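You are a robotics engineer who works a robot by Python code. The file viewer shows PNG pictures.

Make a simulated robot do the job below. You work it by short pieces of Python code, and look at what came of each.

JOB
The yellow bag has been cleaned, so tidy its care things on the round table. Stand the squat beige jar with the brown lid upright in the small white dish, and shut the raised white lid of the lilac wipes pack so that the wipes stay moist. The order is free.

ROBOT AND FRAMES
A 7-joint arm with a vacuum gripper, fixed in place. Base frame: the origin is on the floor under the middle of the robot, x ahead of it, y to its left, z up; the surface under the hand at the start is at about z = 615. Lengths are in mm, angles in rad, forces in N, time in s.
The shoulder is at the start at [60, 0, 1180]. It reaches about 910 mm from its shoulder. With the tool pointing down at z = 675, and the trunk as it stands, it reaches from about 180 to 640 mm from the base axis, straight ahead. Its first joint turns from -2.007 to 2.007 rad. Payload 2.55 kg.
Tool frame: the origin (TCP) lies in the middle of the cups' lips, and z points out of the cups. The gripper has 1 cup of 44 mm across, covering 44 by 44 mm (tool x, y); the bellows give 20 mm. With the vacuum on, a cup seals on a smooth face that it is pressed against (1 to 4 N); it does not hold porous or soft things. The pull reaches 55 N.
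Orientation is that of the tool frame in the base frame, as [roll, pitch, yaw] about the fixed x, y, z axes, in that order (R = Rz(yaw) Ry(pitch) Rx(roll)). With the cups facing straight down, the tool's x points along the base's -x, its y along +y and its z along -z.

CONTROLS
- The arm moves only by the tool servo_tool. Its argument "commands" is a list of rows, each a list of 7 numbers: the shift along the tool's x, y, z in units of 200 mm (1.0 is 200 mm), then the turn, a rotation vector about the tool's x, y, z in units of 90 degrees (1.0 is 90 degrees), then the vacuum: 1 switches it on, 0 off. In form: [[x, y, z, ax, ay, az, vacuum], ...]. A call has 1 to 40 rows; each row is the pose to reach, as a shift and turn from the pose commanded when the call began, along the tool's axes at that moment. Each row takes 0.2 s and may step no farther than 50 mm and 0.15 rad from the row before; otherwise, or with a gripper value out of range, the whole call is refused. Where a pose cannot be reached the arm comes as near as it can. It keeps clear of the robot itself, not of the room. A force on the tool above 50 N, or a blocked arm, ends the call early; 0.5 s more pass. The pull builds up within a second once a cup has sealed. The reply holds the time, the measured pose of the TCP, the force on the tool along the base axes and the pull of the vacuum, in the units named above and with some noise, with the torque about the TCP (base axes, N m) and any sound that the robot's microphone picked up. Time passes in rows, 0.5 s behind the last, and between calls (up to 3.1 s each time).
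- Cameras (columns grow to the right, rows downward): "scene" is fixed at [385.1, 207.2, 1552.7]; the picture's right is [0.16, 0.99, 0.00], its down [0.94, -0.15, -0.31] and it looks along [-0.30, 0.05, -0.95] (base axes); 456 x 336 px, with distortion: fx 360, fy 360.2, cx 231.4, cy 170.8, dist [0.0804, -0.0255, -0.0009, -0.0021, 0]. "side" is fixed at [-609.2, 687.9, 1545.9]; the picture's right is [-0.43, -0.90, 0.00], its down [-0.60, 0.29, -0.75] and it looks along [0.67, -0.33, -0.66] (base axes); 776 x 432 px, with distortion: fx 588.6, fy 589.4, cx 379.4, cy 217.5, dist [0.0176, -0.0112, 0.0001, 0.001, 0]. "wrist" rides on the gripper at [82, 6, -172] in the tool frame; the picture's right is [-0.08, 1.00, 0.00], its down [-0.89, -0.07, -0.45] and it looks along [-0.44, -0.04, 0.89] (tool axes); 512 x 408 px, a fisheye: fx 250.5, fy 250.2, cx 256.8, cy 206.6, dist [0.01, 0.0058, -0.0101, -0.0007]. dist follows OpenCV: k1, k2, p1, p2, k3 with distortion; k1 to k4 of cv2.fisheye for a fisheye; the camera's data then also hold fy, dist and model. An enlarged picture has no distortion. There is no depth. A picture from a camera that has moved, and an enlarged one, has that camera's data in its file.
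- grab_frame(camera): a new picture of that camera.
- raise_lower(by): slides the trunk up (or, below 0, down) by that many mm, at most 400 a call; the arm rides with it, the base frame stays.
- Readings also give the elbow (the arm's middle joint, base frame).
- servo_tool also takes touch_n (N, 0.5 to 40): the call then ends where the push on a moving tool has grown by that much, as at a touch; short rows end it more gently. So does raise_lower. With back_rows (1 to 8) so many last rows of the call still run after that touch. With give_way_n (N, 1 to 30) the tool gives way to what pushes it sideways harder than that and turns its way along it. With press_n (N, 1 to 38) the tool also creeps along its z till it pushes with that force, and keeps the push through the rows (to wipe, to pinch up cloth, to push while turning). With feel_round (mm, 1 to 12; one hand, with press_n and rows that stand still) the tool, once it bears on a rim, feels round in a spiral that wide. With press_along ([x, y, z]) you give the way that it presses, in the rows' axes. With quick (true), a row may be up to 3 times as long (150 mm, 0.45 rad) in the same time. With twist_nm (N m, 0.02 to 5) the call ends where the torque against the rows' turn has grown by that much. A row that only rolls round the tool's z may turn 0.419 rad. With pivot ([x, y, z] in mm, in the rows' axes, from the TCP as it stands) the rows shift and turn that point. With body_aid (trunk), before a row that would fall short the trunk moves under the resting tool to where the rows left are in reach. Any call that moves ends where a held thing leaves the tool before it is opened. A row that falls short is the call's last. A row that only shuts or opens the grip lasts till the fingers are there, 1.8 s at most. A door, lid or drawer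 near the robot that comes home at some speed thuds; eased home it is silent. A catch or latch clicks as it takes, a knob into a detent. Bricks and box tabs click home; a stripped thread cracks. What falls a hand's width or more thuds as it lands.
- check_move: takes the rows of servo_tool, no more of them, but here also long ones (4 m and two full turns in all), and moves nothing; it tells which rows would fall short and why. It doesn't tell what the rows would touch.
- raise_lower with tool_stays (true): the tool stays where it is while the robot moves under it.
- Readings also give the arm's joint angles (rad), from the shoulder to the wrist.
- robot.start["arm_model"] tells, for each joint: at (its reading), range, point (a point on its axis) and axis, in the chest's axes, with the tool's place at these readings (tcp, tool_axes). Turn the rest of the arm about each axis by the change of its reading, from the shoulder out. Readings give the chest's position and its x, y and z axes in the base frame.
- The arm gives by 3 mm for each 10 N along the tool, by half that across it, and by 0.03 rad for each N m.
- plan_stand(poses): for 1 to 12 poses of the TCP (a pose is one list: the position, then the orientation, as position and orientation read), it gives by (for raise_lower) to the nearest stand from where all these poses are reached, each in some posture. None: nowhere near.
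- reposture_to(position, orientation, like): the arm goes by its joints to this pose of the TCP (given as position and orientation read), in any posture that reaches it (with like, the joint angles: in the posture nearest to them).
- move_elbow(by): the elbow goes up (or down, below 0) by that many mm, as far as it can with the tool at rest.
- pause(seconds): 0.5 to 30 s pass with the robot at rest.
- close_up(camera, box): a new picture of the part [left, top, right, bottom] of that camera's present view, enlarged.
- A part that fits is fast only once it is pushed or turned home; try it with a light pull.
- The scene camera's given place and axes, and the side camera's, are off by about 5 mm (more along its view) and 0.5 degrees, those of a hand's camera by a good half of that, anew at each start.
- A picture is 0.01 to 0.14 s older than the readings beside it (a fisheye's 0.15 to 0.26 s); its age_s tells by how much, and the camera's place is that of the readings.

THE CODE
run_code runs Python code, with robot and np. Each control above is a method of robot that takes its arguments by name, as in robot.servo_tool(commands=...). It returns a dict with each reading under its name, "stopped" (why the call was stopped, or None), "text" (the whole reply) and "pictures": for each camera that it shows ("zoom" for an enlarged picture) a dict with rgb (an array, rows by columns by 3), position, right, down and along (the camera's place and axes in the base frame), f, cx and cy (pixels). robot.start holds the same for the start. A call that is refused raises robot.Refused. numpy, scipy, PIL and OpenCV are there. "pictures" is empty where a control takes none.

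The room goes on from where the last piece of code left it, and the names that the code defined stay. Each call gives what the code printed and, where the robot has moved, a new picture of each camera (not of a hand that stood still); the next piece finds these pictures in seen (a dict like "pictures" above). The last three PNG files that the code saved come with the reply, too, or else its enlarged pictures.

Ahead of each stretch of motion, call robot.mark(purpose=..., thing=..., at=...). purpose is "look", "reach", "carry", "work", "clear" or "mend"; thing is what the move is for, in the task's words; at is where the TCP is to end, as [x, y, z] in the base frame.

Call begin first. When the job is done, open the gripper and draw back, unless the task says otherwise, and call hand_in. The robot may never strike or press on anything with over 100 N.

Request:
begin()

```text
The code runs in /workdir/runs/start0.
time: 0.0
position: [303.0, 220.7, 842.4]
orientation: [-3.139, -0.001, 3.141]
contact_force: [0.7, 0.5, 0.9]
torque: [0.0, -0.01, -0.05]
pull: 0.1
joint angles: [-0.735, 0.232, 0.682, 1.866, -0.002, 0.36, 0.737]
elbow: [195.7, 121.7, 1404.5]
trunk travel left (down, up): [-732.0, 258.0]
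chest position: [0.4, 3.0, 1180.5]
chest axes: [[1.0, 0.0, -0.0003], [0.0, 1.0, -0.002], [0.0003, 0.002, 1.0]]
at 0 s; pictures: scene, wrist, side
```

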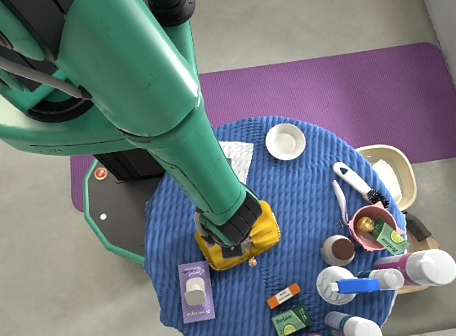

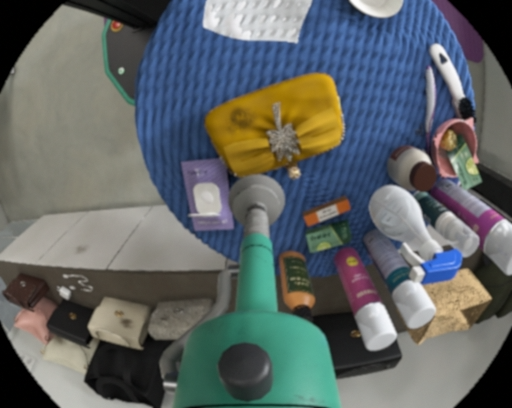

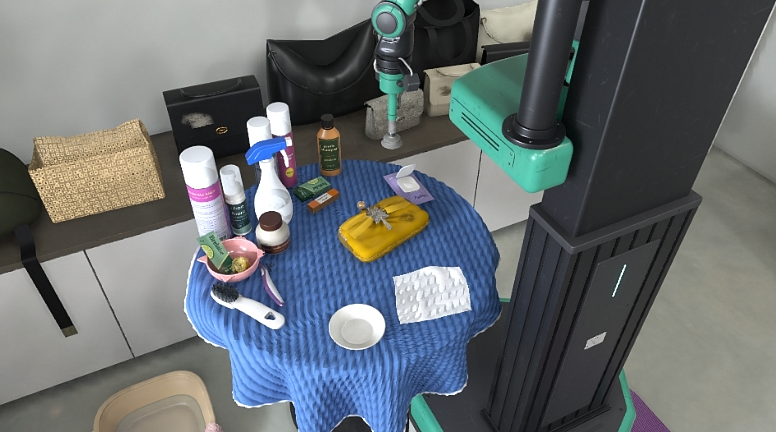

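```python
import numpy as np, cv2
from PIL import Image
print(robot.start.keys())
print(robot.start['arm_model'])
for k,p in robot.start['pictures'].items():
    print(k,{a:(b if a!='rgb' else b.shape) for a,b in p.items()})
def zoom(cam,box,name):
    r=robot.close_up(camera=cam,box=box)
    p=r['pictures']['zoom']
    Image.fromarray(p['rgb']).save(name+'.png')
    print(name,{a:(b if a!='rgb' else b.shape) for a,b in p.items()})
    return p
z1=zoom('side',[370,150,450,215],'side_wipes')
z2=zoom('scene',[160,255,240,330],'scene_wipes')
z3=zoom('wrist',[165,150,255,240],'wrist_wipes')
```

```text
dict_keys(['stopped', 'text', 'time', 'position', 'orientation', 'contact_force', 'torque', 'pull', 'joint angles', 'elbow', 'trunk travel left (down, up)', 'chest position', 'chest axes', 'pictures', 'arm_model'])
{'at': [-0.73443, 0.23195, 0.68312, 1.86663, -0.00105, 0.35919, 0.73601], 'range': [[-1.95477, 1.95477], [-0.31416, 2.70526], [-0.45379, 1.65806], [0.03491, 2.56563], [-2.86234, 2.86234], [-2.00713, 0.95993], [-3.00197, 3.00197]], 'point': [[59.7, -2.2, -99.8], [59.7, -2.4, 0.2], [86.4, 21.5, 153.0], [194.8, 119.3, 220.5], [246.1, 165.8, 138.5], [302.4, 216.9, -62.6], [302.5, 217.1, -132.6]], 'axis': [[0.0003, 0.002, -1.0], [-0.6701, 0.7422, 0.0013], [-0.6701, 0.7422, 0.0013], [-0.6701, 0.7422, 0.0013], [0.2618, 0.238, -0.9353], [-0.6709, 0.7415, 0.0009], [0.0012, 0.0023, -1.0]], 'slides': [False, False, False, False, False, False, False], 'tcp': [302.8, 217.6, -335.6], 'tool_axes': [[-1.0, 0.0005, -0.0012], [0.0005, 1.0, 0.0023], [0.0012, 0.0023, -1.0]]}
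scene {'position': array([ 385.1,  207.2, 1552.7]), 'right': array([0.1592, 0.9873, 0.    ]), 'down': array([ 0.9389, -0.1514, -0.309 ]), 'along': array([-0.305 ,  0.0492, -0.9511]), 'f': 360.0, 'cx': 231.4, 'cy': 170.8, 'fy': 360.2, 'dist': array([ 0.0804, -0.0255, -0.0009, -0.0021,  0.    ]), 'model': 'radial', 'age_s': 0.078, 'rgb': (336, 456, 3)}
wrist {'position': array([ 220.9,  228.9, 1015.3]), 'right': array([ 0.0785,  0.9969, -0.0012]), 'down': array([ 0.8918, -0.0697,  0.4471]), 'along': array([ 0.4456, -0.0362, -0.8944]), 'f': 250.5, 'cx': 256.8, 'cy': 206.6, 'fy': 250.2, 'dist': array([ 0.01  ,  0.0058, -0.0101, -0.0007]), 'model': 'fisheye', 'age_s': 0.191, 'rgb': (408, 512, 3)}
side {'position': array([-609.2,  687.9, 1545.9]), 'right': array([-0.4348, -0.9005,  0.    ]), 'down': array([-0.5971,  0.2883, -0.7486]), 'along': array([ 0.6741, -0.3255, -0.663 ]), 'f': 588.6, 'cx': 379.4, 'cy': 217.5, 'fy': 589.4, 'dist': array([ 0.0176, -0.0112,  0.0001,  0.001 ,  0.    ]), 'model': 'radial', 'age_s': 0.083, 'rgb': (432, 776, 3)}
side_wipes {'position': array([-609.2,  687.9, 1545.9]), 'right': array([-0.4348, -0.9005,  0.    ]), 'down': array([-0.5971,  0.2883, -0.7486]), 'along': array([ 0.6741, -0.3255, -0.663 ]), 'f': 3951.7, 'cx': 182.8, 'cy': 452.5, 'age_s': 0.083, 'rgb': (436, 776, 3)}
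scene_wipes {'position': array([ 385.1,  207.2, 1552.7]), 'right': array([0.1592, 0.9873, 0.    ]), 'down': array([ 0.9389, -0.1514, -0.309 ]), 'along': array([-0.305 ,  0.0492, -0.9511]), 'f': 1635.7, 'cx': 369.3, 'cy': -379.8, 'age_s': 0.078, 'rgb': (334, 456, 3)}
wrist_wipes {'position': array([ 220.9,  228.9, 1015.3]), 'right': array([ 0.0785,  0.9969, -0.0012]), 'down': array([ 0.8918, -0.0697,  0.4471]), 'along': array([ 0.4456, -0.0362, -0.8944]), 'f': 1336.7, 'cx': 521.5, 'cy': 323.0, 'age_s': 0.191, 'rgb': (512, 512, 3)}
at 0 s; pictures: side_wipes.png, scene_wipes.png, wrist_wipes.png
```

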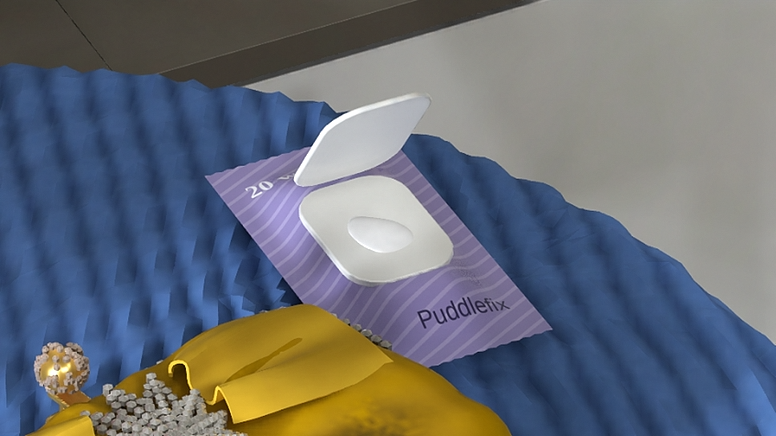

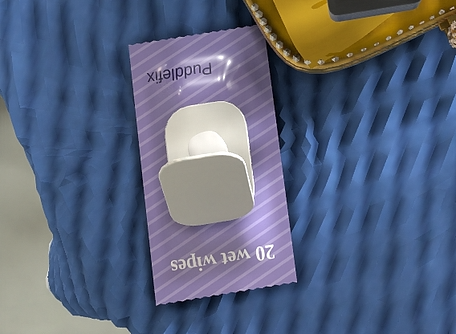

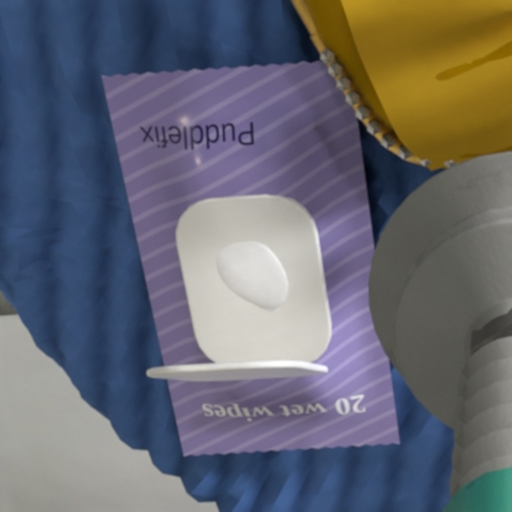

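```python
j1=zoom('side',[230,190,320,265],'side_jar')
j2=zoom('scene',[305,220,375,290],'scene_jar')
j3=zoom('wrist',[370,130,460,220],'wrist_jar')
```

```text
side_jar {'position': array([-609.2,  687.9, 1545.9]), 'right': array([-0.4348, -0.9005,  0.    ]), 'down': array([-0.5971,  0.2883, -0.7486]), 'along': array([ 0.6741, -0.3255, -0.663 ]), 'f': 3428.5, 'cx': 995.8, 'cy': 159.8, 'age_s': 0.083, 'rgb': (436, 776, 3)}
scene_jar {'position': array([ 385.1,  207.2, 1552.7]), 'right': array([0.1592, 0.9873, 0.    ]), 'down': array([ 0.9389, -0.1514, -0.309 ]), 'along': array([-0.305 ,  0.0492, -0.9511]), 'f': 1733.4, 'cx': -290.1, 'cy': -234.4, 'age_s': 0.078, 'rgb': (334, 456, 3)}
wrist_jar {'position': array([ 220.9,  228.9, 1015.3]), 'right': array([ 0.0785,  0.9969, -0.0012]), 'down': array([ 0.8918, -0.0697,  0.4471]), 'along': array([ 0.4456, -0.0362, -0.8944]), 'f': 845.3, 'cx': -409.8, 'cy': 400.5, 'age_s': 0.191, 'rgb': (512, 512, 3)}
at 0 s; pictures: side_jar.png, scene_jar.png, wrist_jar.png
```

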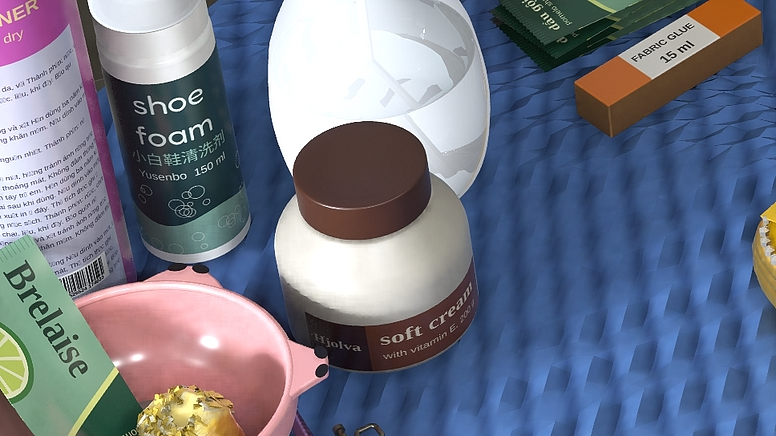

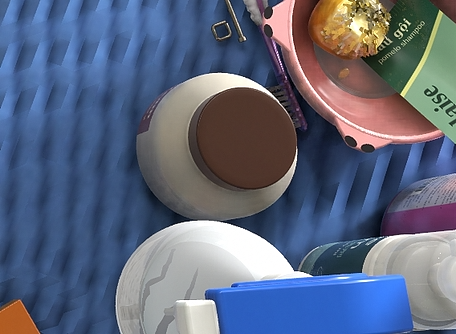

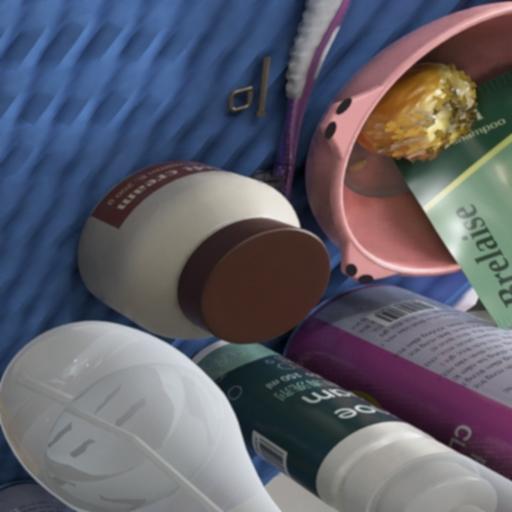

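```python
d1=zoom('side',[315,290,400,362],'side_dish')
d2=zoom('scene',[255,112,317,172],'scene_dish')
d3=zoom('side',[170,0,520,380],'side_all')
```

```text
side_dish {'position': array([-609.2,  687.9, 1545.9]), 'right': array([-0.4348, -0.9005,  0.    ]), 'down': array([-0.5971,  0.2883, -0.7486]), 'along': array([ 0.6741, -0.3255, -0.663 ]), 'f': 3577.3, 'cx': 521.1, 'cy': -440.2, 'age_s': 0.083, 'rgb': (436, 776, 3)}
scene_dish {'position': array([ 385.1,  207.2, 1552.7]), 'right': array([0.1592, 0.9873, 0.    ]), 'down': array([ 0.9389, -0.1514, -0.309 ]), 'along': array([-0.305 ,  0.0492, -0.9511]), 'f': 2008.6, 'cx': -76.0, 'cy': 327.0, 'age_s': 0.078, 'rgb': (334, 456, 3)}
side_all {'position': array([-609.2,  687.9, 1545.9]), 'right': array([-0.4348, -0.9005,  0.    ]), 'down': array([-0.5971,  0.2883, -0.7486]), 'along': array([ 0.6741, -0.3255, -0.663 ]), 'f': 677.6, 'cx': 427.5, 'cy': 249.4, 'age_s': 0.083, 'rgb': (436, 776, 3)}
at 0 s; pictures: side_dish.png, scene_dish.png, side_all.png
```

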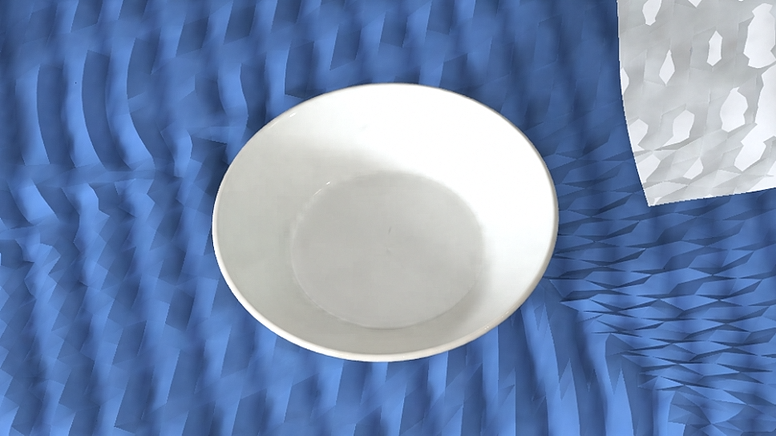

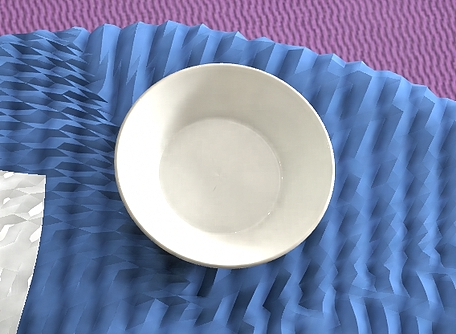

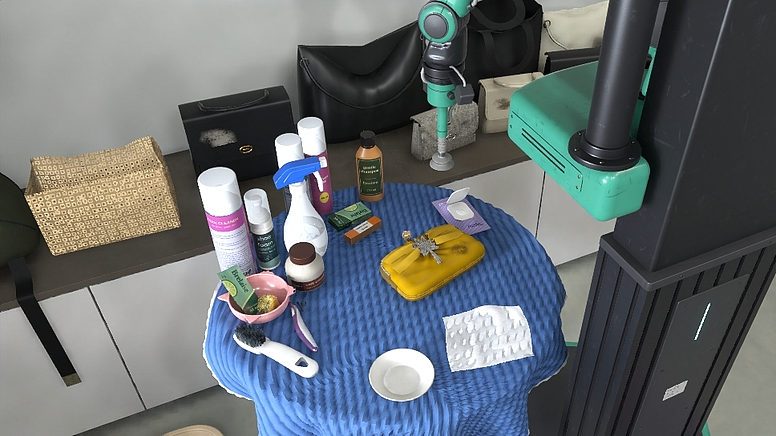

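```python
from scipy.optimize import least_squares
from scipy.spatial.transform import Rotation as Rot
def camR(p): return np.array([p['right'],p['down'],p['along']]).T
def Kof(p): return np.array([[p['f'],0,p['cx']],[0,p.get('fy',p['f']),p['cy']],[0,0,1.]])
def ray(p,uv):
    uv=np.array(uv,float).reshape(1,1,2)
    m=p.get('model')
    if m=='fisheye': n=cv2.fisheye.undistortPoints(uv,Kof(p),np.array(p['dist']))[0,0]
    elif m=='radial': n=cv2.undistortPoints(uv,Kof(p),np.array(p['dist']))[0,0]
    else: n=(uv[0,0]-[p['cx'],p['cy']])/p['f']
    d=camR(p)@np.array([n[0],n[1],1]); return np.array(p['position'],float),d/np.linalg.norm(d)
def proj(p,X):
    X=np.atleast_2d(np.array(X,float)); c=(X-p['position'])@np.linalg.inv(camR(p)).T
    m=p.get('model')
    if m=='fisheye': return cv2.fisheye.projectPoints(c.reshape(-1,1,3),np.zeros(3),np.zeros(3),Kof(p),np.array(p['dist']))[0].reshape(-1,2)
    if m=='radial': return cv2.projectPoints(c.reshape(-1,1,3),np.zeros(3),np.zeros(3),Kof(p),np.array(p['dist']))[0].reshape(-1,2)
    return c[:,:2]/c[:,2:]*p['f']+[p['cx'],p['cy']]
def tri(*obs):
    A=np.zeros((3,3));b=np.zeros(3);rs=[]
    for p,uv in obs:
        o,d=ray(p,uv);M=np.eye(3)-np.outer(d,d);A+=M;b+=M@o;rs.append((o,M))
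    X=np.linalg.solve(A,b)
    return X.round(1),[round(float(np.linalg.norm(M@(X-o))),1) for o,M in rs]
def onz(p,uv,z):
    o,d=ray(p,uv);return (o+d*(z-o[2])/d[2]).round(1)
S=robot.start['pictures']
print('jar lid',tri((j1,(361,165)),(j2,(246,138)),(j3,(264,286))))
print('jar lid',tri((j1,(361,165)),(j2,(246,138))))
print('dish',tri((d1,(385,221)),(d2,(224,165))))
print('pack corners')
print(tri((z1,(206,177)),(z2,(303,281)),(z3,(399,442))))
print(tri((z1,(552,329)),(z2,(129,44)),(z3,(103,76))))
print('wipe',tri((z1,(380,234)),(z3,(253,274))))
print('spray',tri((S['side'],(289,142)),(S['scene'],(333,287)),(S['wrist'],(414,273))))
print('spray back',tri((S['side'],(248,156)),(S['scene'],(378,285)),(S['wrist'],(460,258))))
print('big can',tri((S['side'],(196,154)),(S['scene'],(438,267))))
print('foam',tri((S['side'],(230,169)),(S['scene'],(394,279))))
print('shampoo',tri((S['side'],(327,117)),(S['wrist'],(303,316))))
print('tcp', proj(S['side'],robot.start['position']),proj(S['wrist'],robot.start['position']))
g1=zoom('side',[340,0,450,160],'side_grip')
g2=zoom('scene',[290,190,456,336],'scene_clutter')
g3=zoom('side',[170,90,350,290],'side_clutter')
```

```text
jar lid (array([344.8, 481.3, 702.4]), [6.2, 6.8, 3.1])
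jar lid (array([342.5, 482. , 703.5]), [6.3, 6.3])
dish (array([ 38.6, 416.3, 647.8]), [5.5, 5.5])
pack corners
(array([444.2, 167.9, 644. ]), [1.7, 4.9, 3.3])
(array([314.6,  94.2, 640.5]), [0.9, 8.0, 7.5])
wipe (array([378.9, 133.3, 650.7]), [2.1, 2.1])
spray (array([415.6, 400.8, 829.6]), [6.8, 4.6, 3.2])
spray back (array([423.3, 491.6, 815.2]), [6.5, 4.3, 2.8])
big can (array([407.8, 592.6, 862.4]), [7.9, 7.9])
foam (array([418.6, 533.3, 800.1]), [6.3, 6.3])
shampoo (array([525.3, 274.4, 790.1]), [8.6, 8.6])
tcp [[390.90005716 144.5197004 ]] [[254.81822355 202.00367157]]
side_grip {'position': array([-609.2,  687.9, 1545.9]), 'right': array([-0.4348, -0.9005,  0.    ]), 'down': array([-0.5971,  0.2883, -0.7486]), 'along': array([ 0.6741, -0.3255, -0.663 ]), 'f': 1611.2, 'cx': 345.3, 'cy': 593.2, 'age_s': 0.083, 'rgb': (436, 776, 3)}
scene_clutter {'position': array([ 385.1,  207.2, 1552.7]), 'right': array([0.1592, 0.9873, 0.    ]), 'down': array([ 0.9389, -0.1514, -0.309 ]), 'along': array([-0.305 ,  0.0492, -0.9511]), 'f': 835.9, 'cx': -79.7, 'cy': -43.9, 'age_s': 0.078, 'rgb': (334, 456, 3)}
side_clutter {'position': array([-609.2,  687.9, 1545.9]), 'right': array([-0.4348, -0.9005,  0.    ]), 'down': array([-0.5971,  0.2883, -0.7486]), 'along': array([ 0.6741, -0.3255, -0.663 ]), 'f': 1285.9, 'cx': 648.5, 'cy': 277.8, 'age_s': 0.083, 'rgb': (436, 776, 3)}
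at 0 s; pictures: side_grip.png, scene_clutter.png, side_clutter.png
```

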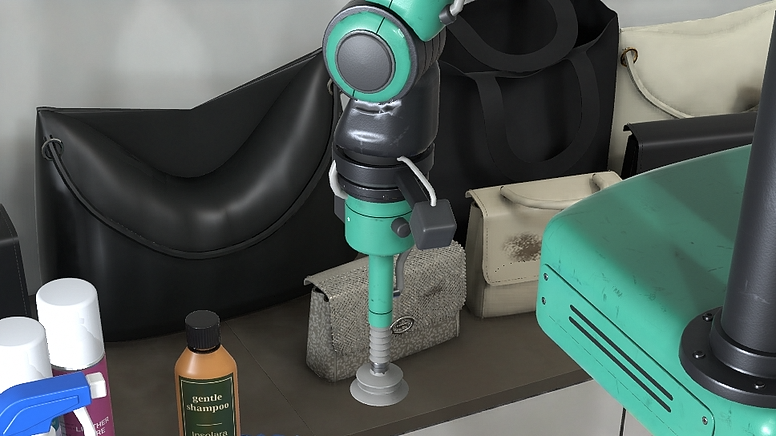

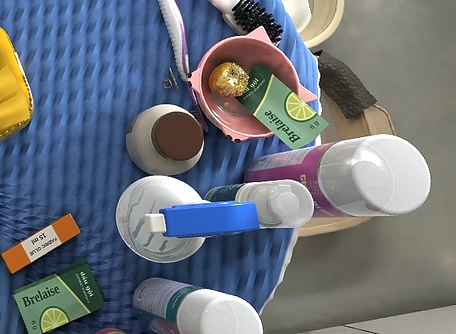

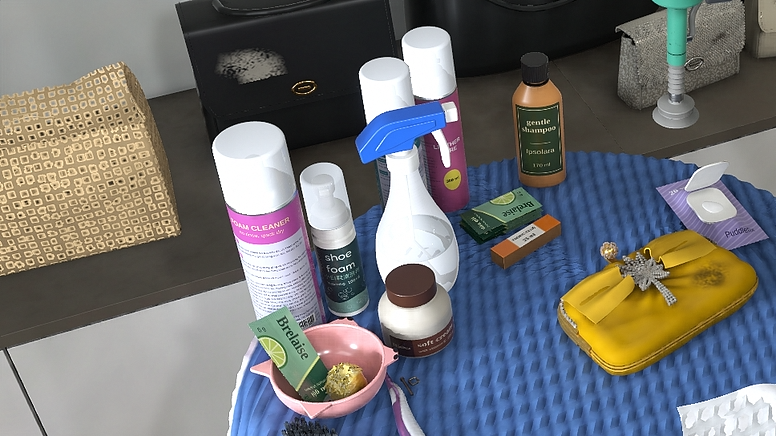

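```python
c1=zoom('side',[360,110,425,170],'side_cup')
c3=zoom('wrist',[215,160,300,245],'wrist_cup')
d4=zoom('wrist',[335,0,420,60],'wrist_dish')
```

```text
side_cup {'position': array([-609.2,  687.9, 1545.9]), 'right': array([-0.4348, -0.9005,  0.    ]), 'down': array([-0.5971,  0.2883, -0.7486]), 'along': array([ 0.6741, -0.3255, -0.663 ]), 'f': 4286.8, 'cx': 292.7, 'cy': 781.4, 'age_s': 0.083, 'rgb': (436, 776, 3)}
wrist_cup {'position': array([ 220.9,  228.9, 1015.3]), 'right': array([ 0.0785,  0.9969, -0.0012]), 'down': array([ 0.8918, -0.0697,  0.4471]), 'along': array([ 0.4456, -0.0362, -0.8944]), 'f': 1478.0, 'cx': 251.3, 'cy': 281.0, 'age_s': 0.191, 'rgb': (512, 512, 3)}
wrist_dish {'position': array([ 220.9,  228.9, 1015.3]), 'right': array([ 0.0785,  0.9969, -0.0012]), 'down': array([ 0.8918, -0.0697,  0.4471]), 'along': array([ 0.4456, -0.0362, -0.8944]), 'f': 721.8, 'cx': -264.0, 'cy': 995.1, 'age_s': 0.191, 'rgb': (512, 512, 3)}
at 0 s; pictures: side_cup.png, wrist_cup.png, wrist_dish.png
```

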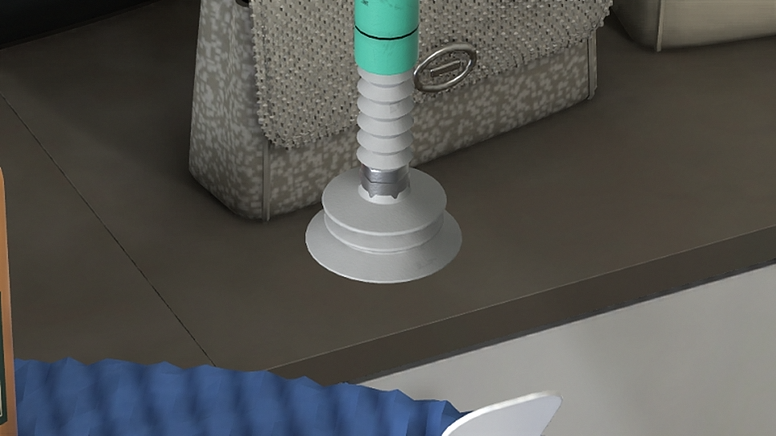

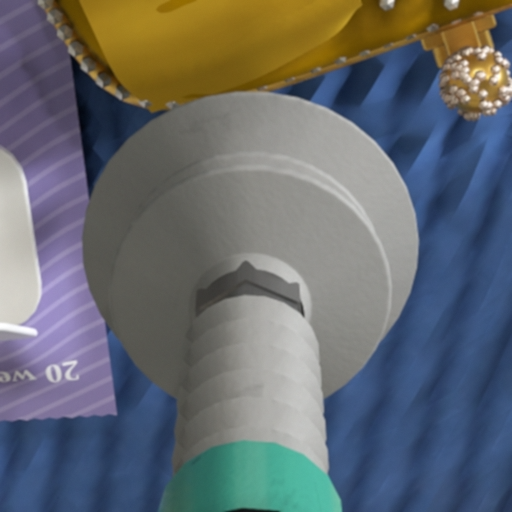

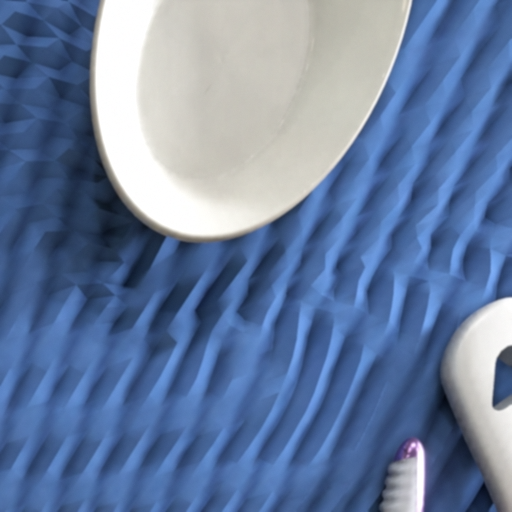

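```python
b1=zoom('side',[290,170,355,225],'side_box')
b2=zoom('scene',[255,270,315,326],'scene_box')
b3=zoom('wrist',[285,175,370,260],'wrist_box')
```

```text
side_box {'position': array([-609.2,  687.9, 1545.9]), 'right': array([-0.4348, -0.9005,  0.    ]), 'down': array([-0.5971,  0.2883, -0.7486]), 'along': array([ 0.6741, -0.3255, -0.663 ]), 'f': 4677.2, 'cx': 840.3, 'cy': 376.8, 'age_s': 0.083, 'rgb': (436, 776, 3)}
scene_box {'position': array([ 385.1,  207.2, 1552.7]), 'right': array([0.1592, 0.9873, 0.    ]), 'down': array([ 0.9389, -0.1514, -0.309 ]), 'along': array([-0.305 ,  0.0492, -0.9511]), 'f': 2193.1, 'cx': -96.4, 'cy': -599.2, 'age_s': 0.078, 'rgb': (334, 456, 3)}
wrist_box {'position': array([ 220.9,  228.9, 1015.3]), 'right': array([ 0.0785,  0.9969, -0.0012]), 'down': array([ 0.8918, -0.0697,  0.4471]), 'along': array([ 0.4456, -0.0362, -0.8944]), 'f': 1349.5, 'cx': -152.6, 'cy': 190.8, 'age_s': 0.191, 'rgb': (512, 512, 3)}
at 0 s; pictures: side_box.png, scene_box.png, wrist_box.png
```

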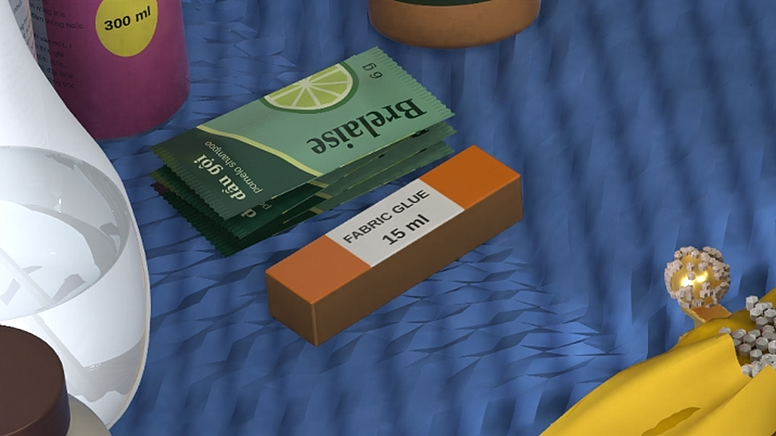

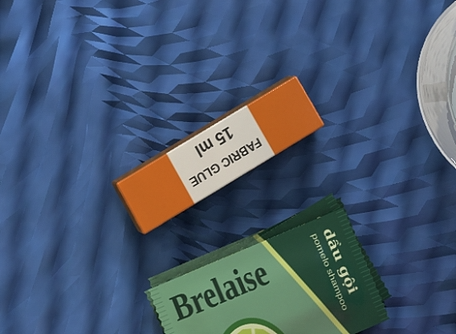

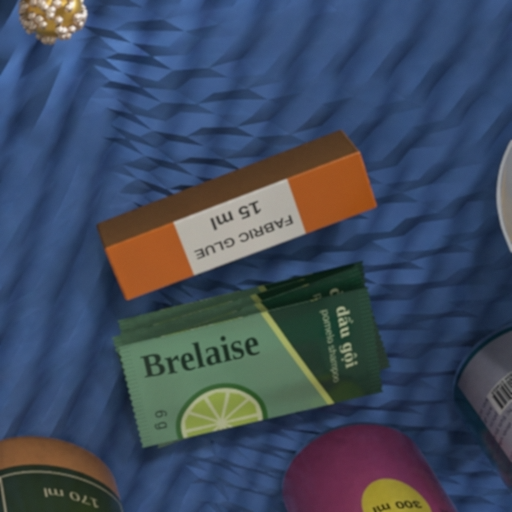

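```python
k1=zoom('side',[385,255,480,330],'side_cloth')
k2=zoom('scene',[205,132,270,192],'scene_cloth')
k3=zoom('wrist',[195,0,320,70],'wrist_cloth')
```

```text
side_cloth {'position': array([-609.2,  687.9, 1545.9]), 'right': array([-0.4348, -0.9005,  0.    ]), 'down': array([-0.5971,  0.2883, -0.7486]), 'along': array([ 0.6741, -0.3255, -0.663 ]), 'f': 3428.5, 'cx': 78.9, 'cy': -218.1, 'age_s': 0.083, 'rgb': (436, 776, 3)}
scene_cloth {'position': array([ 385.1,  207.2, 1552.7]), 'right': array([0.1592, 0.9873, 0.    ]), 'down': array([ 0.9389, -0.1514, -0.309 ]), 'along': array([-0.305 ,  0.0492, -0.9511]), 'f': 2005.9, 'cx': 193.9, 'cy': 215.8, 'age_s': 0.078, 'rgb': (334, 456, 3)}
wrist_cloth {'position': array([ 220.9,  228.9, 1015.3]), 'right': array([ 0.0785,  0.9969, -0.0012]), 'down': array([ 0.8918, -0.0697,  0.4471]), 'along': array([ 0.4456, -0.0362, -0.8944]), 'f': 766.3, 'cx': 252.7, 'cy': 911.8, 'age_s': 0.191, 'rgb': (512, 512, 3)}
at 0 s; pictures: side_cloth.png, scene_cloth.png, wrist_cloth.png
```

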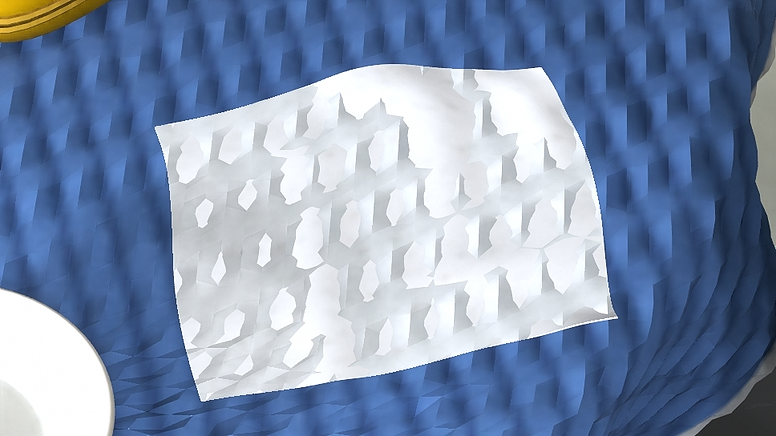

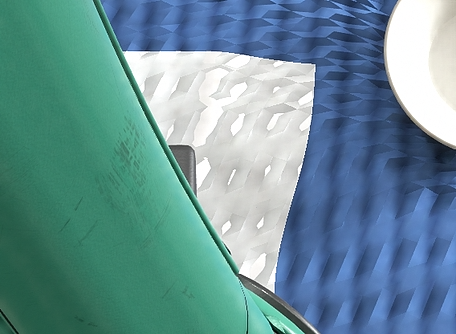

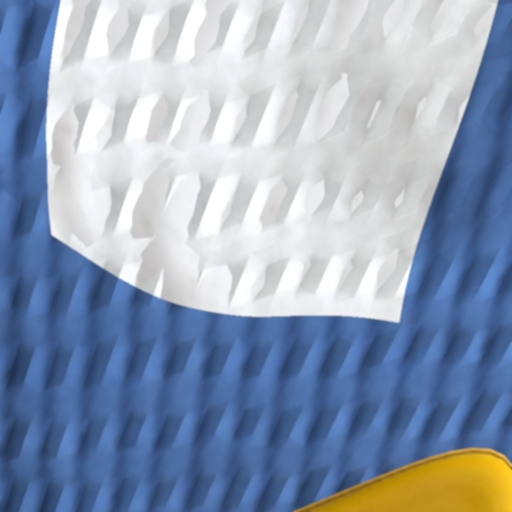

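```python
from scipy.ndimage import map_coordinates, gaussian_filter
def edge_pts(p,init_pts,w=6,n=72,keep=None):
    (cx,cy),(a,b),ang=cv2.fitEllipse(np.array(init_pts,np.float32))
    im=gaussian_filter(p['rgb'].astype(float),(0.8,0.8,0));out=[]
    A=np.radians(ang);Rm=np.array([[np.cos(A),-np.sin(A)],[np.sin(A),np.cos(A)]])
    for t in np.linspace(0,2*np.pi,n,endpoint=False):
        q=np.array([cx,cy])+Rm@[a/2*np.cos(t),b/2*np.sin(t)]
        nn=Rm@[np.cos(t)/a,np.sin(t)/b];nn/=np.linalg.norm(nn)
        if not(w<q[0]<im.shape[1]-w and w<q[1]<im.shape[0]-w):continue
        if keep and not keep(q):continue
        s=np.arange(-w,w+.01,.25);P=q+s[:,None]*nn
        v=np.stack([map_coordinates(im[...,c],[P[:,1],P[:,0]],order=1) for c in range(3)],1)
        g=gaussian_filter(np.linalg.norm(np.gradient(v,axis=0),axis=1),2)
        out.append(P[np.argmax(g)])
    return np.array(out)
circ={
 'jar':[('side',j1,edge_pts(j1,[(293,168),(310,141),(360,121),(405,130),(428,162),(410,192),(360,209),(315,200)],3)),
        ('scene',j2,edge_pts(j2,[(196,135),(212,100),(245,87),(282,104),(297,140),(282,175),(248,189),(212,174)],3)),
        ('wrist',j3,edge_pts(j3,[(201,300),(222,255),(285,228),(320,240),(330,268),(305,318),(248,343),(212,330)],3))],
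 'dish':[('side',d1,edge_pts(d1,[(212,228),(260,131),(390,83),(510,122),(559,220),(510,316),(380,362),(260,322)],5)),
         ('scene',d2,edge_pts(d2,[(114,160),(145,93),(222,63),(300,95),(335,170),(305,238),(228,268),(145,236)],5)),
         ('wrist',d4,edge_pts(d4,[(100,5),(90,80),(108,175),(195,241),(290,210),(360,130),(410,5)],5))],
 'cup':[('side',c1,edge_pts(c1,[(305,237),(315,214),(328,270),(384,283),(440,270),(462,238),(450,212)],3,keep=lambda q:q[1]>215)),
        ('wrist',c3,edge_pts(c3,[(83,245),(130,138),(250,92),(370,138),(418,245),(400,310),(105,320),(345,383),(160,385)],4,keep=lambda q:q[1]<300))]}
pts={
 'pc1':[('side',z1,(205,177)),('scene',z2,(303.5,281)),('wrist',z3,(399.5,442.5))],
 'pc2':[('side',z1,(552.5,329)),('scene',z2,(128.5,44)),('wrist',z3,(102.5,75.5))],
 'pc3':[('scene',z2,(156,305)),('wrist',z3,(183,456))],
 'l1':[('side',b1,(325,235)),('scene',b2,(275,155)),('wrist',b3,(305,233))],
 'l2':[('side',b1,(371,267)),('scene',b2,(246.5,106)),('wrist',b3,(287.5,179))],
 'l3':[('side',b1,(464,209.5)),('scene',b2,(166,154)),('wrist',b3,(174,222))],
 'l4':[('side',b1,(418,178)),('scene',b2,(195,203)),('wrist',b3,(194,275))],
 'cl1':[('side',k1,(155,126.5)),('wrist',k3,(399.5,322))],
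 'cl2':[('side',k1,(541,67.5)),('wrist',k3,(51.5,235))],
 'cl3':[('side',k1,(202,401)),('scene',k2,(315,64.5))],
 'ball':[('side',b1,(697,277)),('wrist',c3,(476,82))],
}
cams=['side','scene','wrist']
def corr(p,c):
    q=dict(p);R=Rot.from_rotvec(c[3:]).as_matrix()
    q['position']=np.array(p['position'])+c[:3]
    for k in('right','down','along'):q[k]=R@np.array(p[k])
    return q
P0={k:tri(*[(p,uv) for _,p,uv in v])[0] for k,v in pts.items()}
tcp0=np.array(robot.start['position'])
C0={'jar':[343,482,703,25],'dish':[38,416,647,55],'cup':[*tcp0,22]}
def unpack(x):
    cc={c:x[6*i:6*i+6] for i,c in enumerate(cams)};i=18;P={};C={}
    for k in pts:P[k]=x[i:i+3];i+=3
    for k in circ:C[k]=x[i:i+4];i+=4
    return cc,P,C
def circ_res(q,e,c):
    n=np.c_[(e-[q['cx'],q['cy']])/q['f'],np.ones(len(e))]@camR(q).T
    X=q['position']+n*((c[2]-q['position'][2])/n[:,2])[:,None]
    return np.linalg.norm(X[:,:2]-c[:2],axis=1)-c[3]
def res(x):
    cc,P,C=unpack(x);r=[]
    for c in cams:
        s=.55 if c=='wrist' else 1
        l=camR(S[c]).T@cc[c][:3]
        r+=list(l/(np.array([4,4,7])*s))+list(cc[c][3:]/(np.radians(.4)*s))
    for k,v in pts.items():
        for c,p,uv in v:
            q=corr(p,cc[c]);d=np.linalg.norm(P[k]-q['position'])
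            r+=list((proj(q,P[k])[0]-uv)*d/q['f']/0.4)
    for k,v in circ.items():
        for c,p,e in v:
            r+=list(circ_res(corr(p,cc[c]),e,C[k])/(1.5 if k!='cup' else .7))
    r+=list((C['cup'][:3]-tcp0)/.7)+[(C['cup'][3]-22)/.3]
    return np.array(r)
x0=np.r_[np.zeros(18),np.concatenate([P0[k] for k in pts]),np.concatenate([C0[k] for k in circ])]
sol=least_squares(res,x0,loss='soft_l1',f_scale=2,x_scale='jac')
cc,P,C=unpack(sol.x)
np.set_printoptions(suppress=True,precision=3,linewidth=150)
sd=np.sqrt(np.diag(np.linalg.inv(sol.jac.T@sol.jac)));_,Ps,Cs=unpack(sd)
print(sol.cost)
for c in cams:print(c,cc[c][:3],np.degrees(cc[c][3:]))
for k in P:print(k,P[k],Ps[k],tri(*[(corr(p,cc[c]),uv) for c,p,uv in pts[k]])[1])
for k in C:print(k,C[k],Cs[k],[circ_res(corr(p,cc[c]),e,C[k]).std().round(2) for c,p,e in circ[k]])
```

```text
35.700308562512895
side [ 7.243 -3.708 -7.693] [0.091 0.07  0.072]
scene [4.41  1.511 3.212] [ 0.379 -0.416 -0.082]
wrist [-1.713 -1.042  4.5  ] [-0.004  0.069 -0.031]
pc1 [454.053 167.915 631.558] [1.586 1.129 2.028] [0.7, 2.0, 1.3]
pc2 [320.129  94.159 631.365] [1.163 1.295 1.958] [0.3, 0.5, 0.3]
pc3 [453.676  92.557 631.324] [1.596 1.372 2.171] [0.1, 0.1]
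l1 [435.294 357.411 638.407] [1.489 1.255 1.887] [0.1, 0.1, 0.1]
l2 [415.373 350.344 638.476] [1.408 1.22  1.866] [0.0, 0.2, 0.2]
l3 [427.99  315.197 638.546] [1.447 1.116 1.887] [0.2, 0.3, 0.2]
l4 [447.725 322.406 638.948] [1.53  1.147 1.903] [0.1, 0.1, 0.1]
cl1 [146.226 294.681 622.206] [1.38  1.16  1.755] [0.1, 0.1]
cl2 [107.817 155.652 625.905] [1.498 1.194 1.788] [0.0, 0.0]
cl3 [ 28.54  336.082 622.059] [1.915 1.432 1.836] [0.1, 0.1]
ball [345.995 274.816 659.818] [1.171 0.971 1.724] [0.1, 0.1]
jar [350.15  486.856 697.794  24.504] [1.273 1.755 1.501 0.178] [np.float64(0.47), np.float64(0.41), np.float64(0.54)]
dish [ 44.653 421.025 644.921  53.745] [1.856 1.644 1.648 0.339] [np.float64(0.24), np.float64(0.38), np.float64(0.44)]
cup [302.867 220.795 842.308  22.321] [0.674 0.669 0.688 0.156] [np.float64(0.1), np.float64(0.06)]
at 0 s; pictures: none, as the robot has not moved
```

```python
def crop(p,box,s,name,marks=None,grid=True):
    im=Image.fromarray(p['rgb']).crop(box).resize(((box[2]-box[0])*s,(box[3]-box[1])*s),Image.BICUBIC)
    a=np.array(im).copy()
    if marks is not None:
        for col,m in marks:
            for u,v in m: cv2.circle(a,(int(round((u-box[0]+.5)*s-.5)),int(round((v-box[1]+.5)*s-.5))),1,col,-1)
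    Image.fromarray(a).save(name)
crop(z1,(270,80,480,300),4,'a.png')
crop(z2,(120,80,320,310),4,'b.png')
crop(z3,(130,180,410,460),3,'c.png')
```

```text
at 0 s; pictures: a.png, b.png, c.png
```

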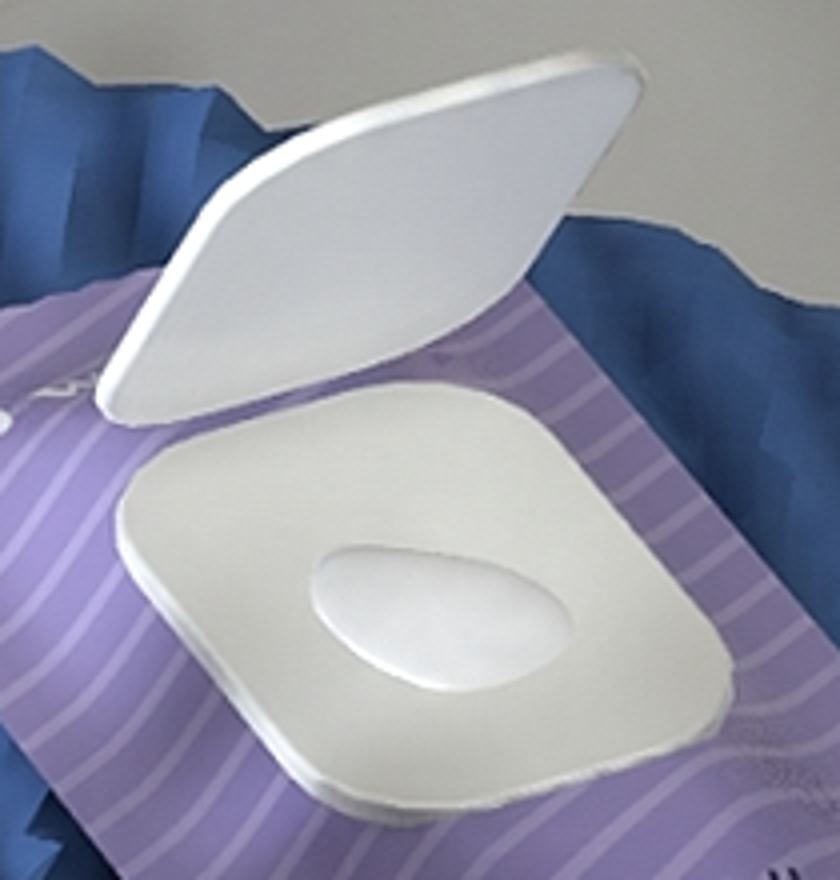

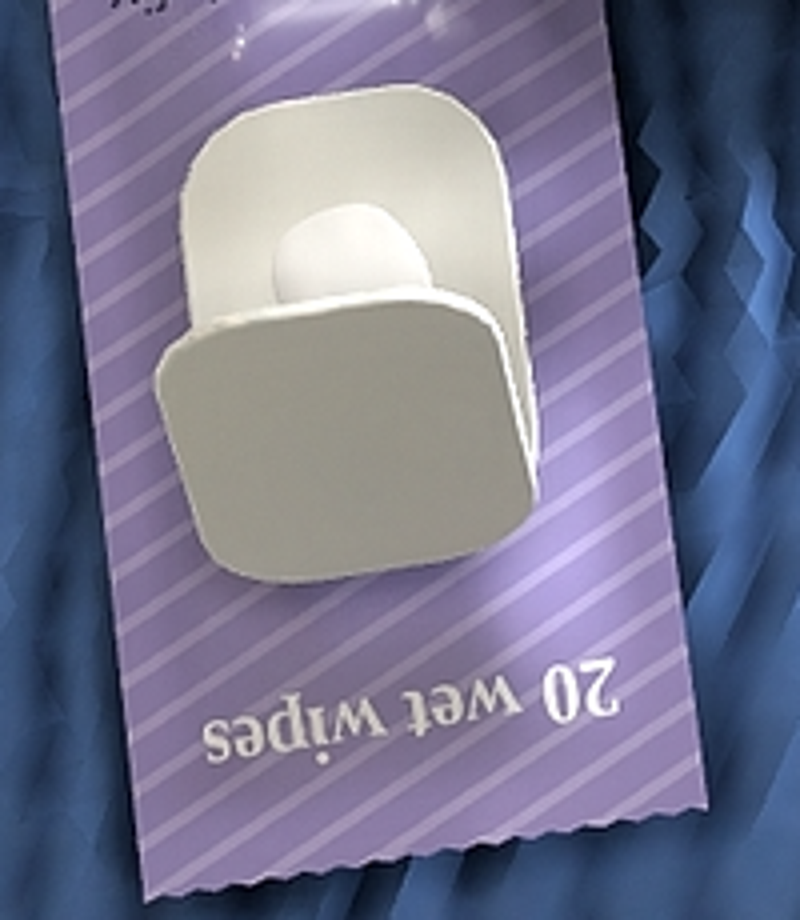

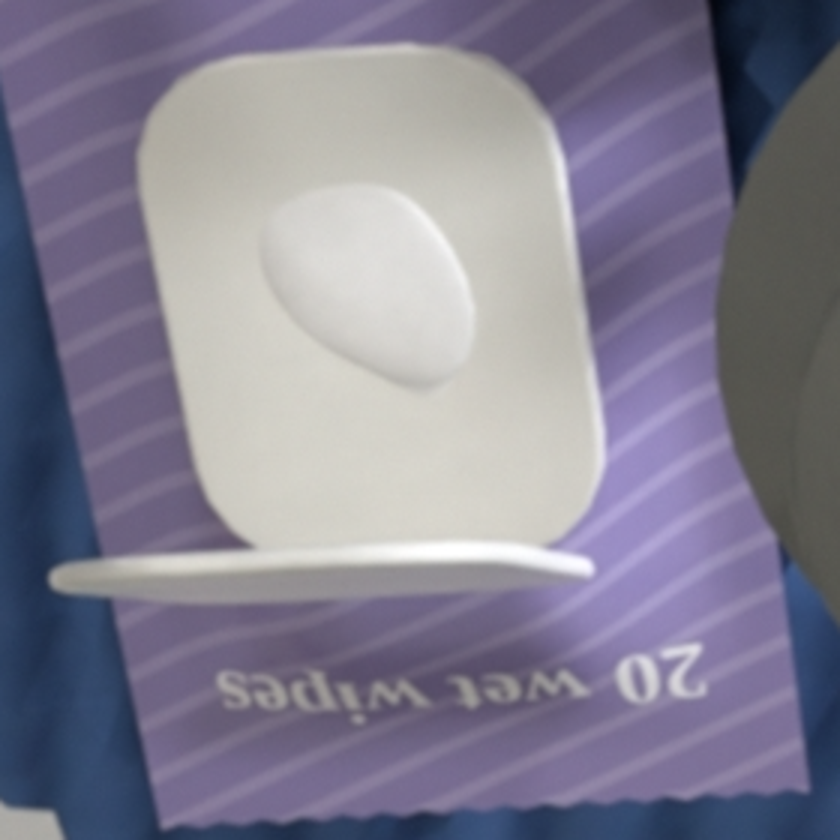

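```python
def un(l,o,s): return (np.array(l,float)+.5)/s-.5+o
Z1,Z2,Z3=corr(z1,cc['side']),corr(z2,cc['scene']),corr(z3,cc['wrist'])
base_obs=[(Z1,un([(117,520),(135,475),(190,437),(300,404),(400,381),(480,390),(545,425),(640,540),(720,640),(733,690),(700,733),(600,768),(470,805),(380,805),(315,775),(230,675),(140,570)],(270,80),4)),
(Z2,un([(190,310),(181,220),(195,155),(250,110),(330,94),(410,84),(470,105),(502,160),(518,280),(534,410)],(120,80),4)),
(Z3,un([(137,170),(160,100),(230,56),(330,47),(430,45),(510,72),(560,140),(583,300),(605,450),(585,515),(225,525),(190,450),(163,310)],(130,180),3))]
lid_top=[(Z2,un([(157,380),(180,345),(240,322),(320,308),(410,300),(465,310),(495,340),(513,420),(531,500),(510,535),(460,558),(370,573),(290,583),(230,570),(200,535),(178,455)],(120,80),4)),
(Z3,un([(100,597),(200,604),(330,601),(450,594)],(130,180),3))]
lid_bot=[(Z1,un([(108,410),(130,426),(200,416),(300,385),(400,354),(470,318),(520,275),(580,185),(640,95),(630,65),(560,75),(450,105),(350,135),(280,170),(225,220),(165,315)],(270,80),4))]
def sdrr(a,b,L,W,r):
    q=np.c_[np.abs(a)-L/2+r,np.abs(b)-W/2+r]
    return np.linalg.norm(np.maximum(q,0),axis=1)+np.minimum(q.max(1),0)-r
def hit(q,e,o,n):
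    d=np.c_[(e-[q['cx'],q['cy']])/q['f'],np.ones(len(e))]@camR(q).T
    return q['position']+d*(((o-q['position'])@n)/(d@n))[:,None]
def frames(x):
    bx,by,bz,yaw,L,W,r,th,hx,hz,L2=x
    ex=np.array([np.cos(yaw),np.sin(yaw),0]);ey=np.array([-np.sin(yaw),np.cos(yaw),0]);ez=np.array([0,0,1.])
    B=np.array([bx,by,bz]);H=B+ex*(L/2+hx)+ez*hz
    u=-ex*np.cos(th)+ez*np.sin(th);n=ex*np.sin(th)+ez*np.cos(th)
    return B,H,ex,ey,ez,u,n
def lres(x):
    L,W,r=x[4:7];L2=x[10];B,H,ex,ey,ez,u,n=frames(x);R=[]
    for q,e in base_obs:
        X=hit(q,e,B,ez)-B;R+=list(sdrr(X@ex,X@ey,L,W,r))
    for obs,t in((lid_top[:1],1.2),(lid_bot,-1.2)):
        for q,e in obs:
            o=H+u*L2/2+n*t;X=hit(q,e,o,n)-o;R+=list(sdrr(X@u,X@ey,L2,W,r))
    return np.array(R)
ls=least_squares(lres,[387,131,642,0,55,45,12,1.1,0,2,55])
print(ls.x,np.degrees(ls.x[[3,7]]),ls.fun.std())
B,H,ex,ey,ez,u,n=frames(ls.x);print('H',H,'tip',H+u*ls.x[10])
def rr(L,W,r):
    o=[]
    for k,(sx,sy) in enumerate([(1,1),(-1,1),(-1,-1),(1,-1)]):
        for t in np.linspace(0,np.pi/2,8)+k*np.pi/2:o.append([sx*(L/2-r)+r*np.cos(t),sy*(W/2-r)+r*np.sin(t)])
    return np.array(o)
o1=rr(*ls.x[4:7]);o2=rr(ls.x[10],*ls.x[5:7])
Xb=B+o1[:,:1]*ex+o1[:,1:]*ey;Xl=H+(o2[:,:1]+ls.x[10]/2)*u+o2[:,1:]*ey
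for q,box,s,nm in((Z1,(270,80,480,300),3,'a.png'),(Z2,(120,80,320,310),3,'b.png'),(Z3,(130,180,410,460),2,'c.png')):
    crop(q,box,s,nm,[((255,0,0),proj(q,Xb)),((0,160,0),proj(q,Xl))])
```

```text
[387.466 130.471 641.885  -0.004  59.681  42.771  13.241   1.033  -0.43    4.228  64.629] [-0.21  59.192] 0.4470242807052093
H [416.877 130.363 646.113] tip [383.777 130.484 701.622]
at 0 s; pictures: a.png, b.png, c.png
```

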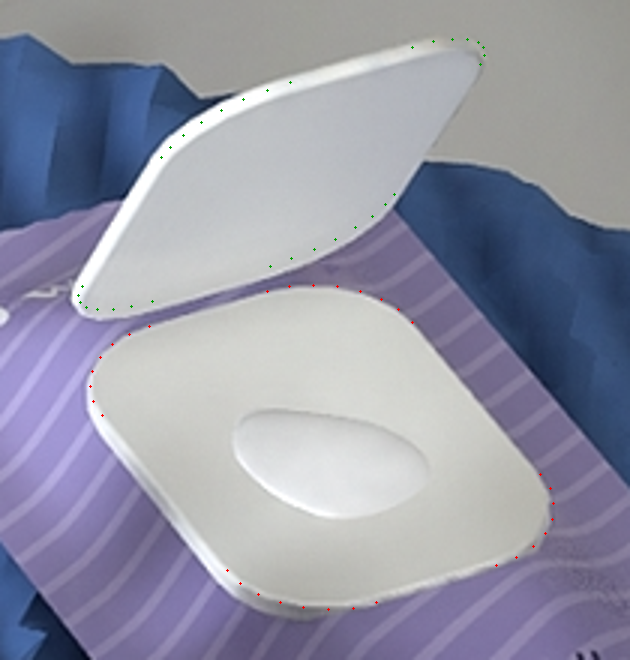

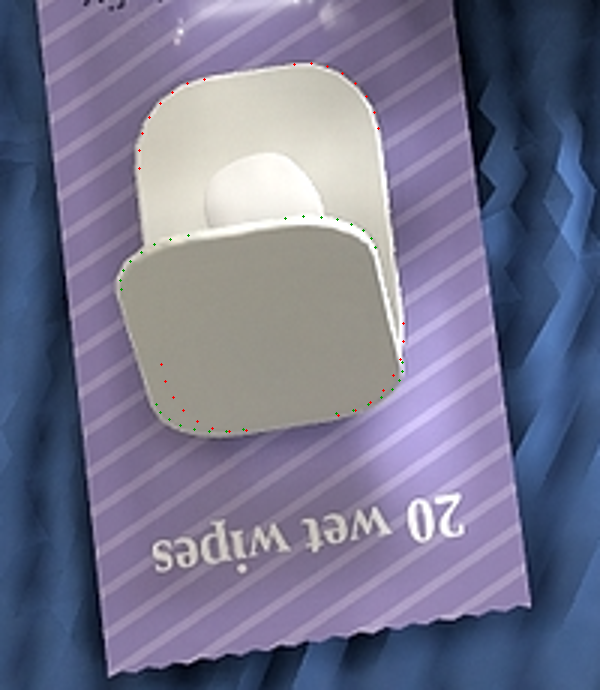

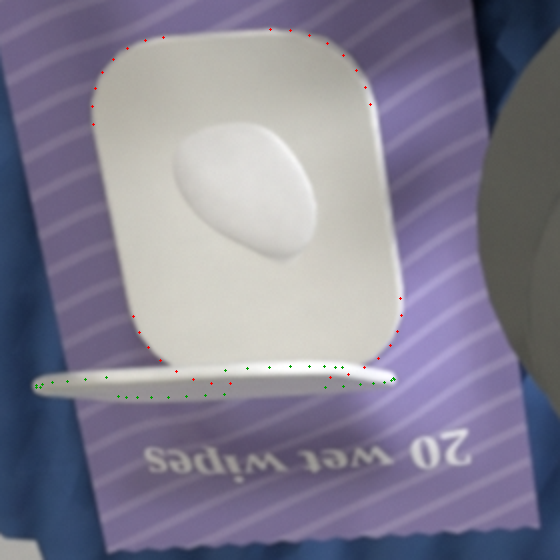

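```python
from scipy.interpolate import CubicSpline, PchipInterpolator
def Rof(o): return Rot.from_euler('xyz',o)
RD=Rof([np.pi,0,np.pi])
cmd={'p':np.array(robot.start['position'],float),'R':Rof(robot.start['orientation'])}
def rows_for(P,vac,Rs=None):
    out=[]
    for i,p in enumerate(P):
        d=cmd['R'].inv().apply(np.array(p)-cmd['p'])/200
        R=Rs[i] if Rs is not None else cmd['R']
        a=(cmd['R'].inv()*R).as_rotvec()/(np.pi/2)
        out.append([*map(float,d),*map(float,a),int(vac[i] if hasattr(vac,'__len__') else vac)])
    return out
def bez(ctrl,n=400):
    from scipy.special import comb
    c=np.array(ctrl,float);k=len(c)-1;t=np.linspace(0,1,n)[:,None]
    return sum(comb(k,i)*t**i*(1-t)**(k-i)*c[i] for i in range(k+1))
def timed(curve,vmax=38):
    s=np.r_[0,np.cumsum(np.linalg.norm(np.diff(curve,axis=0),axis=1))]
    n=max(2,int(np.ceil(s[-1]*1.5/vmax)));t=np.arange(1,n+1)/n;f=3*t**2-2*t**3
    return np.stack([np.interp(f*s[-1],s,curve[:,k]) for k in range(3)],1),f
def slerp(R1,f): 
    d=(cmd['R'].inv()*R1).as_rotvec();return [cmd['R']*Rot.from_rotvec(d*x) for x in f]
def go(P,vac,Rs=None,**kw):
    r=robot.servo_tool(commands=rows_for(P,vac,Rs),**kw)
    if r['stopped'] or 'press_n' in kw: cmd['p']=np.array(r['position'],float)
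    else: cmd['p']=np.array(P[-1],float)
    if Rs is not None: cmd['R']=Rs[-1]
    print(r['text']);return r
tour=[(424,130.4,712),(375,130.4,625),(375,130,740),(320,400,760),(350,487,740),(350,487,685),(340,480,770),(45,421,760),(45,421,690),(45,421,820)]
print(robot.check_move(commands=rows_for(tour,0,[RD]*len(tour)))['text'])
Sc={c:corr(S[c],cc[c]) for c in cams}
G2,G3,G1=corr(g2,cc['scene']),corr(g3,cc['side']),corr(g1,cc['side'])
print('nozzle',tri((G3,(452,106)),(G2,(155,224))))
print('head back',tri((G3,(358,142)),(G2,(256,218))))
for uv in[(168,209),(215,201),(255,203)]:print('head near edge',onz(G2,uv,820),onz(G2,uv,795))
for uv in[(270,45),(290,68),(310,74)]:print('bag edge',onz(Z2,uv,645))
print('brooch',tri((Sc['side'],(378,212)),(Sc['wrist'],(284,141))))
# gripper outline
for h in (0,50,100,120,150,172,200,273):
    X=tcp0+[0,0,h];print(h,proj(G1,X)[0], 'mm/px',round(float((X-G1['position'])@G1['along']/G1['f']),3))
crop(g1,(290,0,490,420),2,'a.png')
```

```text
every row is in reach
nozzle (array([422.7, 404.4, 833.3]), [0.7, 0.7])
head back (array([433.2, 497.3, 812.4]), [0.3, 0.3])
head near edge [413.7 422.5 820. ] [414.5 429.8 795. ]
head near edge [413.8 463.5 820. ] [414.6 472.2 795. ]
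head near edge [420.8 496.6 820. ] [421.9 506.4 795. ]
bag edge [333.6 170.6 645. ]
bag edge [347.1 179.5 645. ]
bag edge [351.9 189.7 645. ]
brooch (array([291.1, 259.2, 675.6]), [0.5, 0.5])
0 [379.303 388.506] mm/px 0.758
50 [380.193 332.137] mm/px 0.738
100 [381.134 272.527] mm/px 0.717
120 [381.525 247.712] mm/px 0.709
150 [382.13  209.387] mm/px 0.697
172 [382.587 180.406] mm/px 0.687
200 [383.187 142.396] mm/px 0.676
273 [384.852  36.909] mm/px 0.646
at 0 s; pictures: scene, wrist, side, a.png
```

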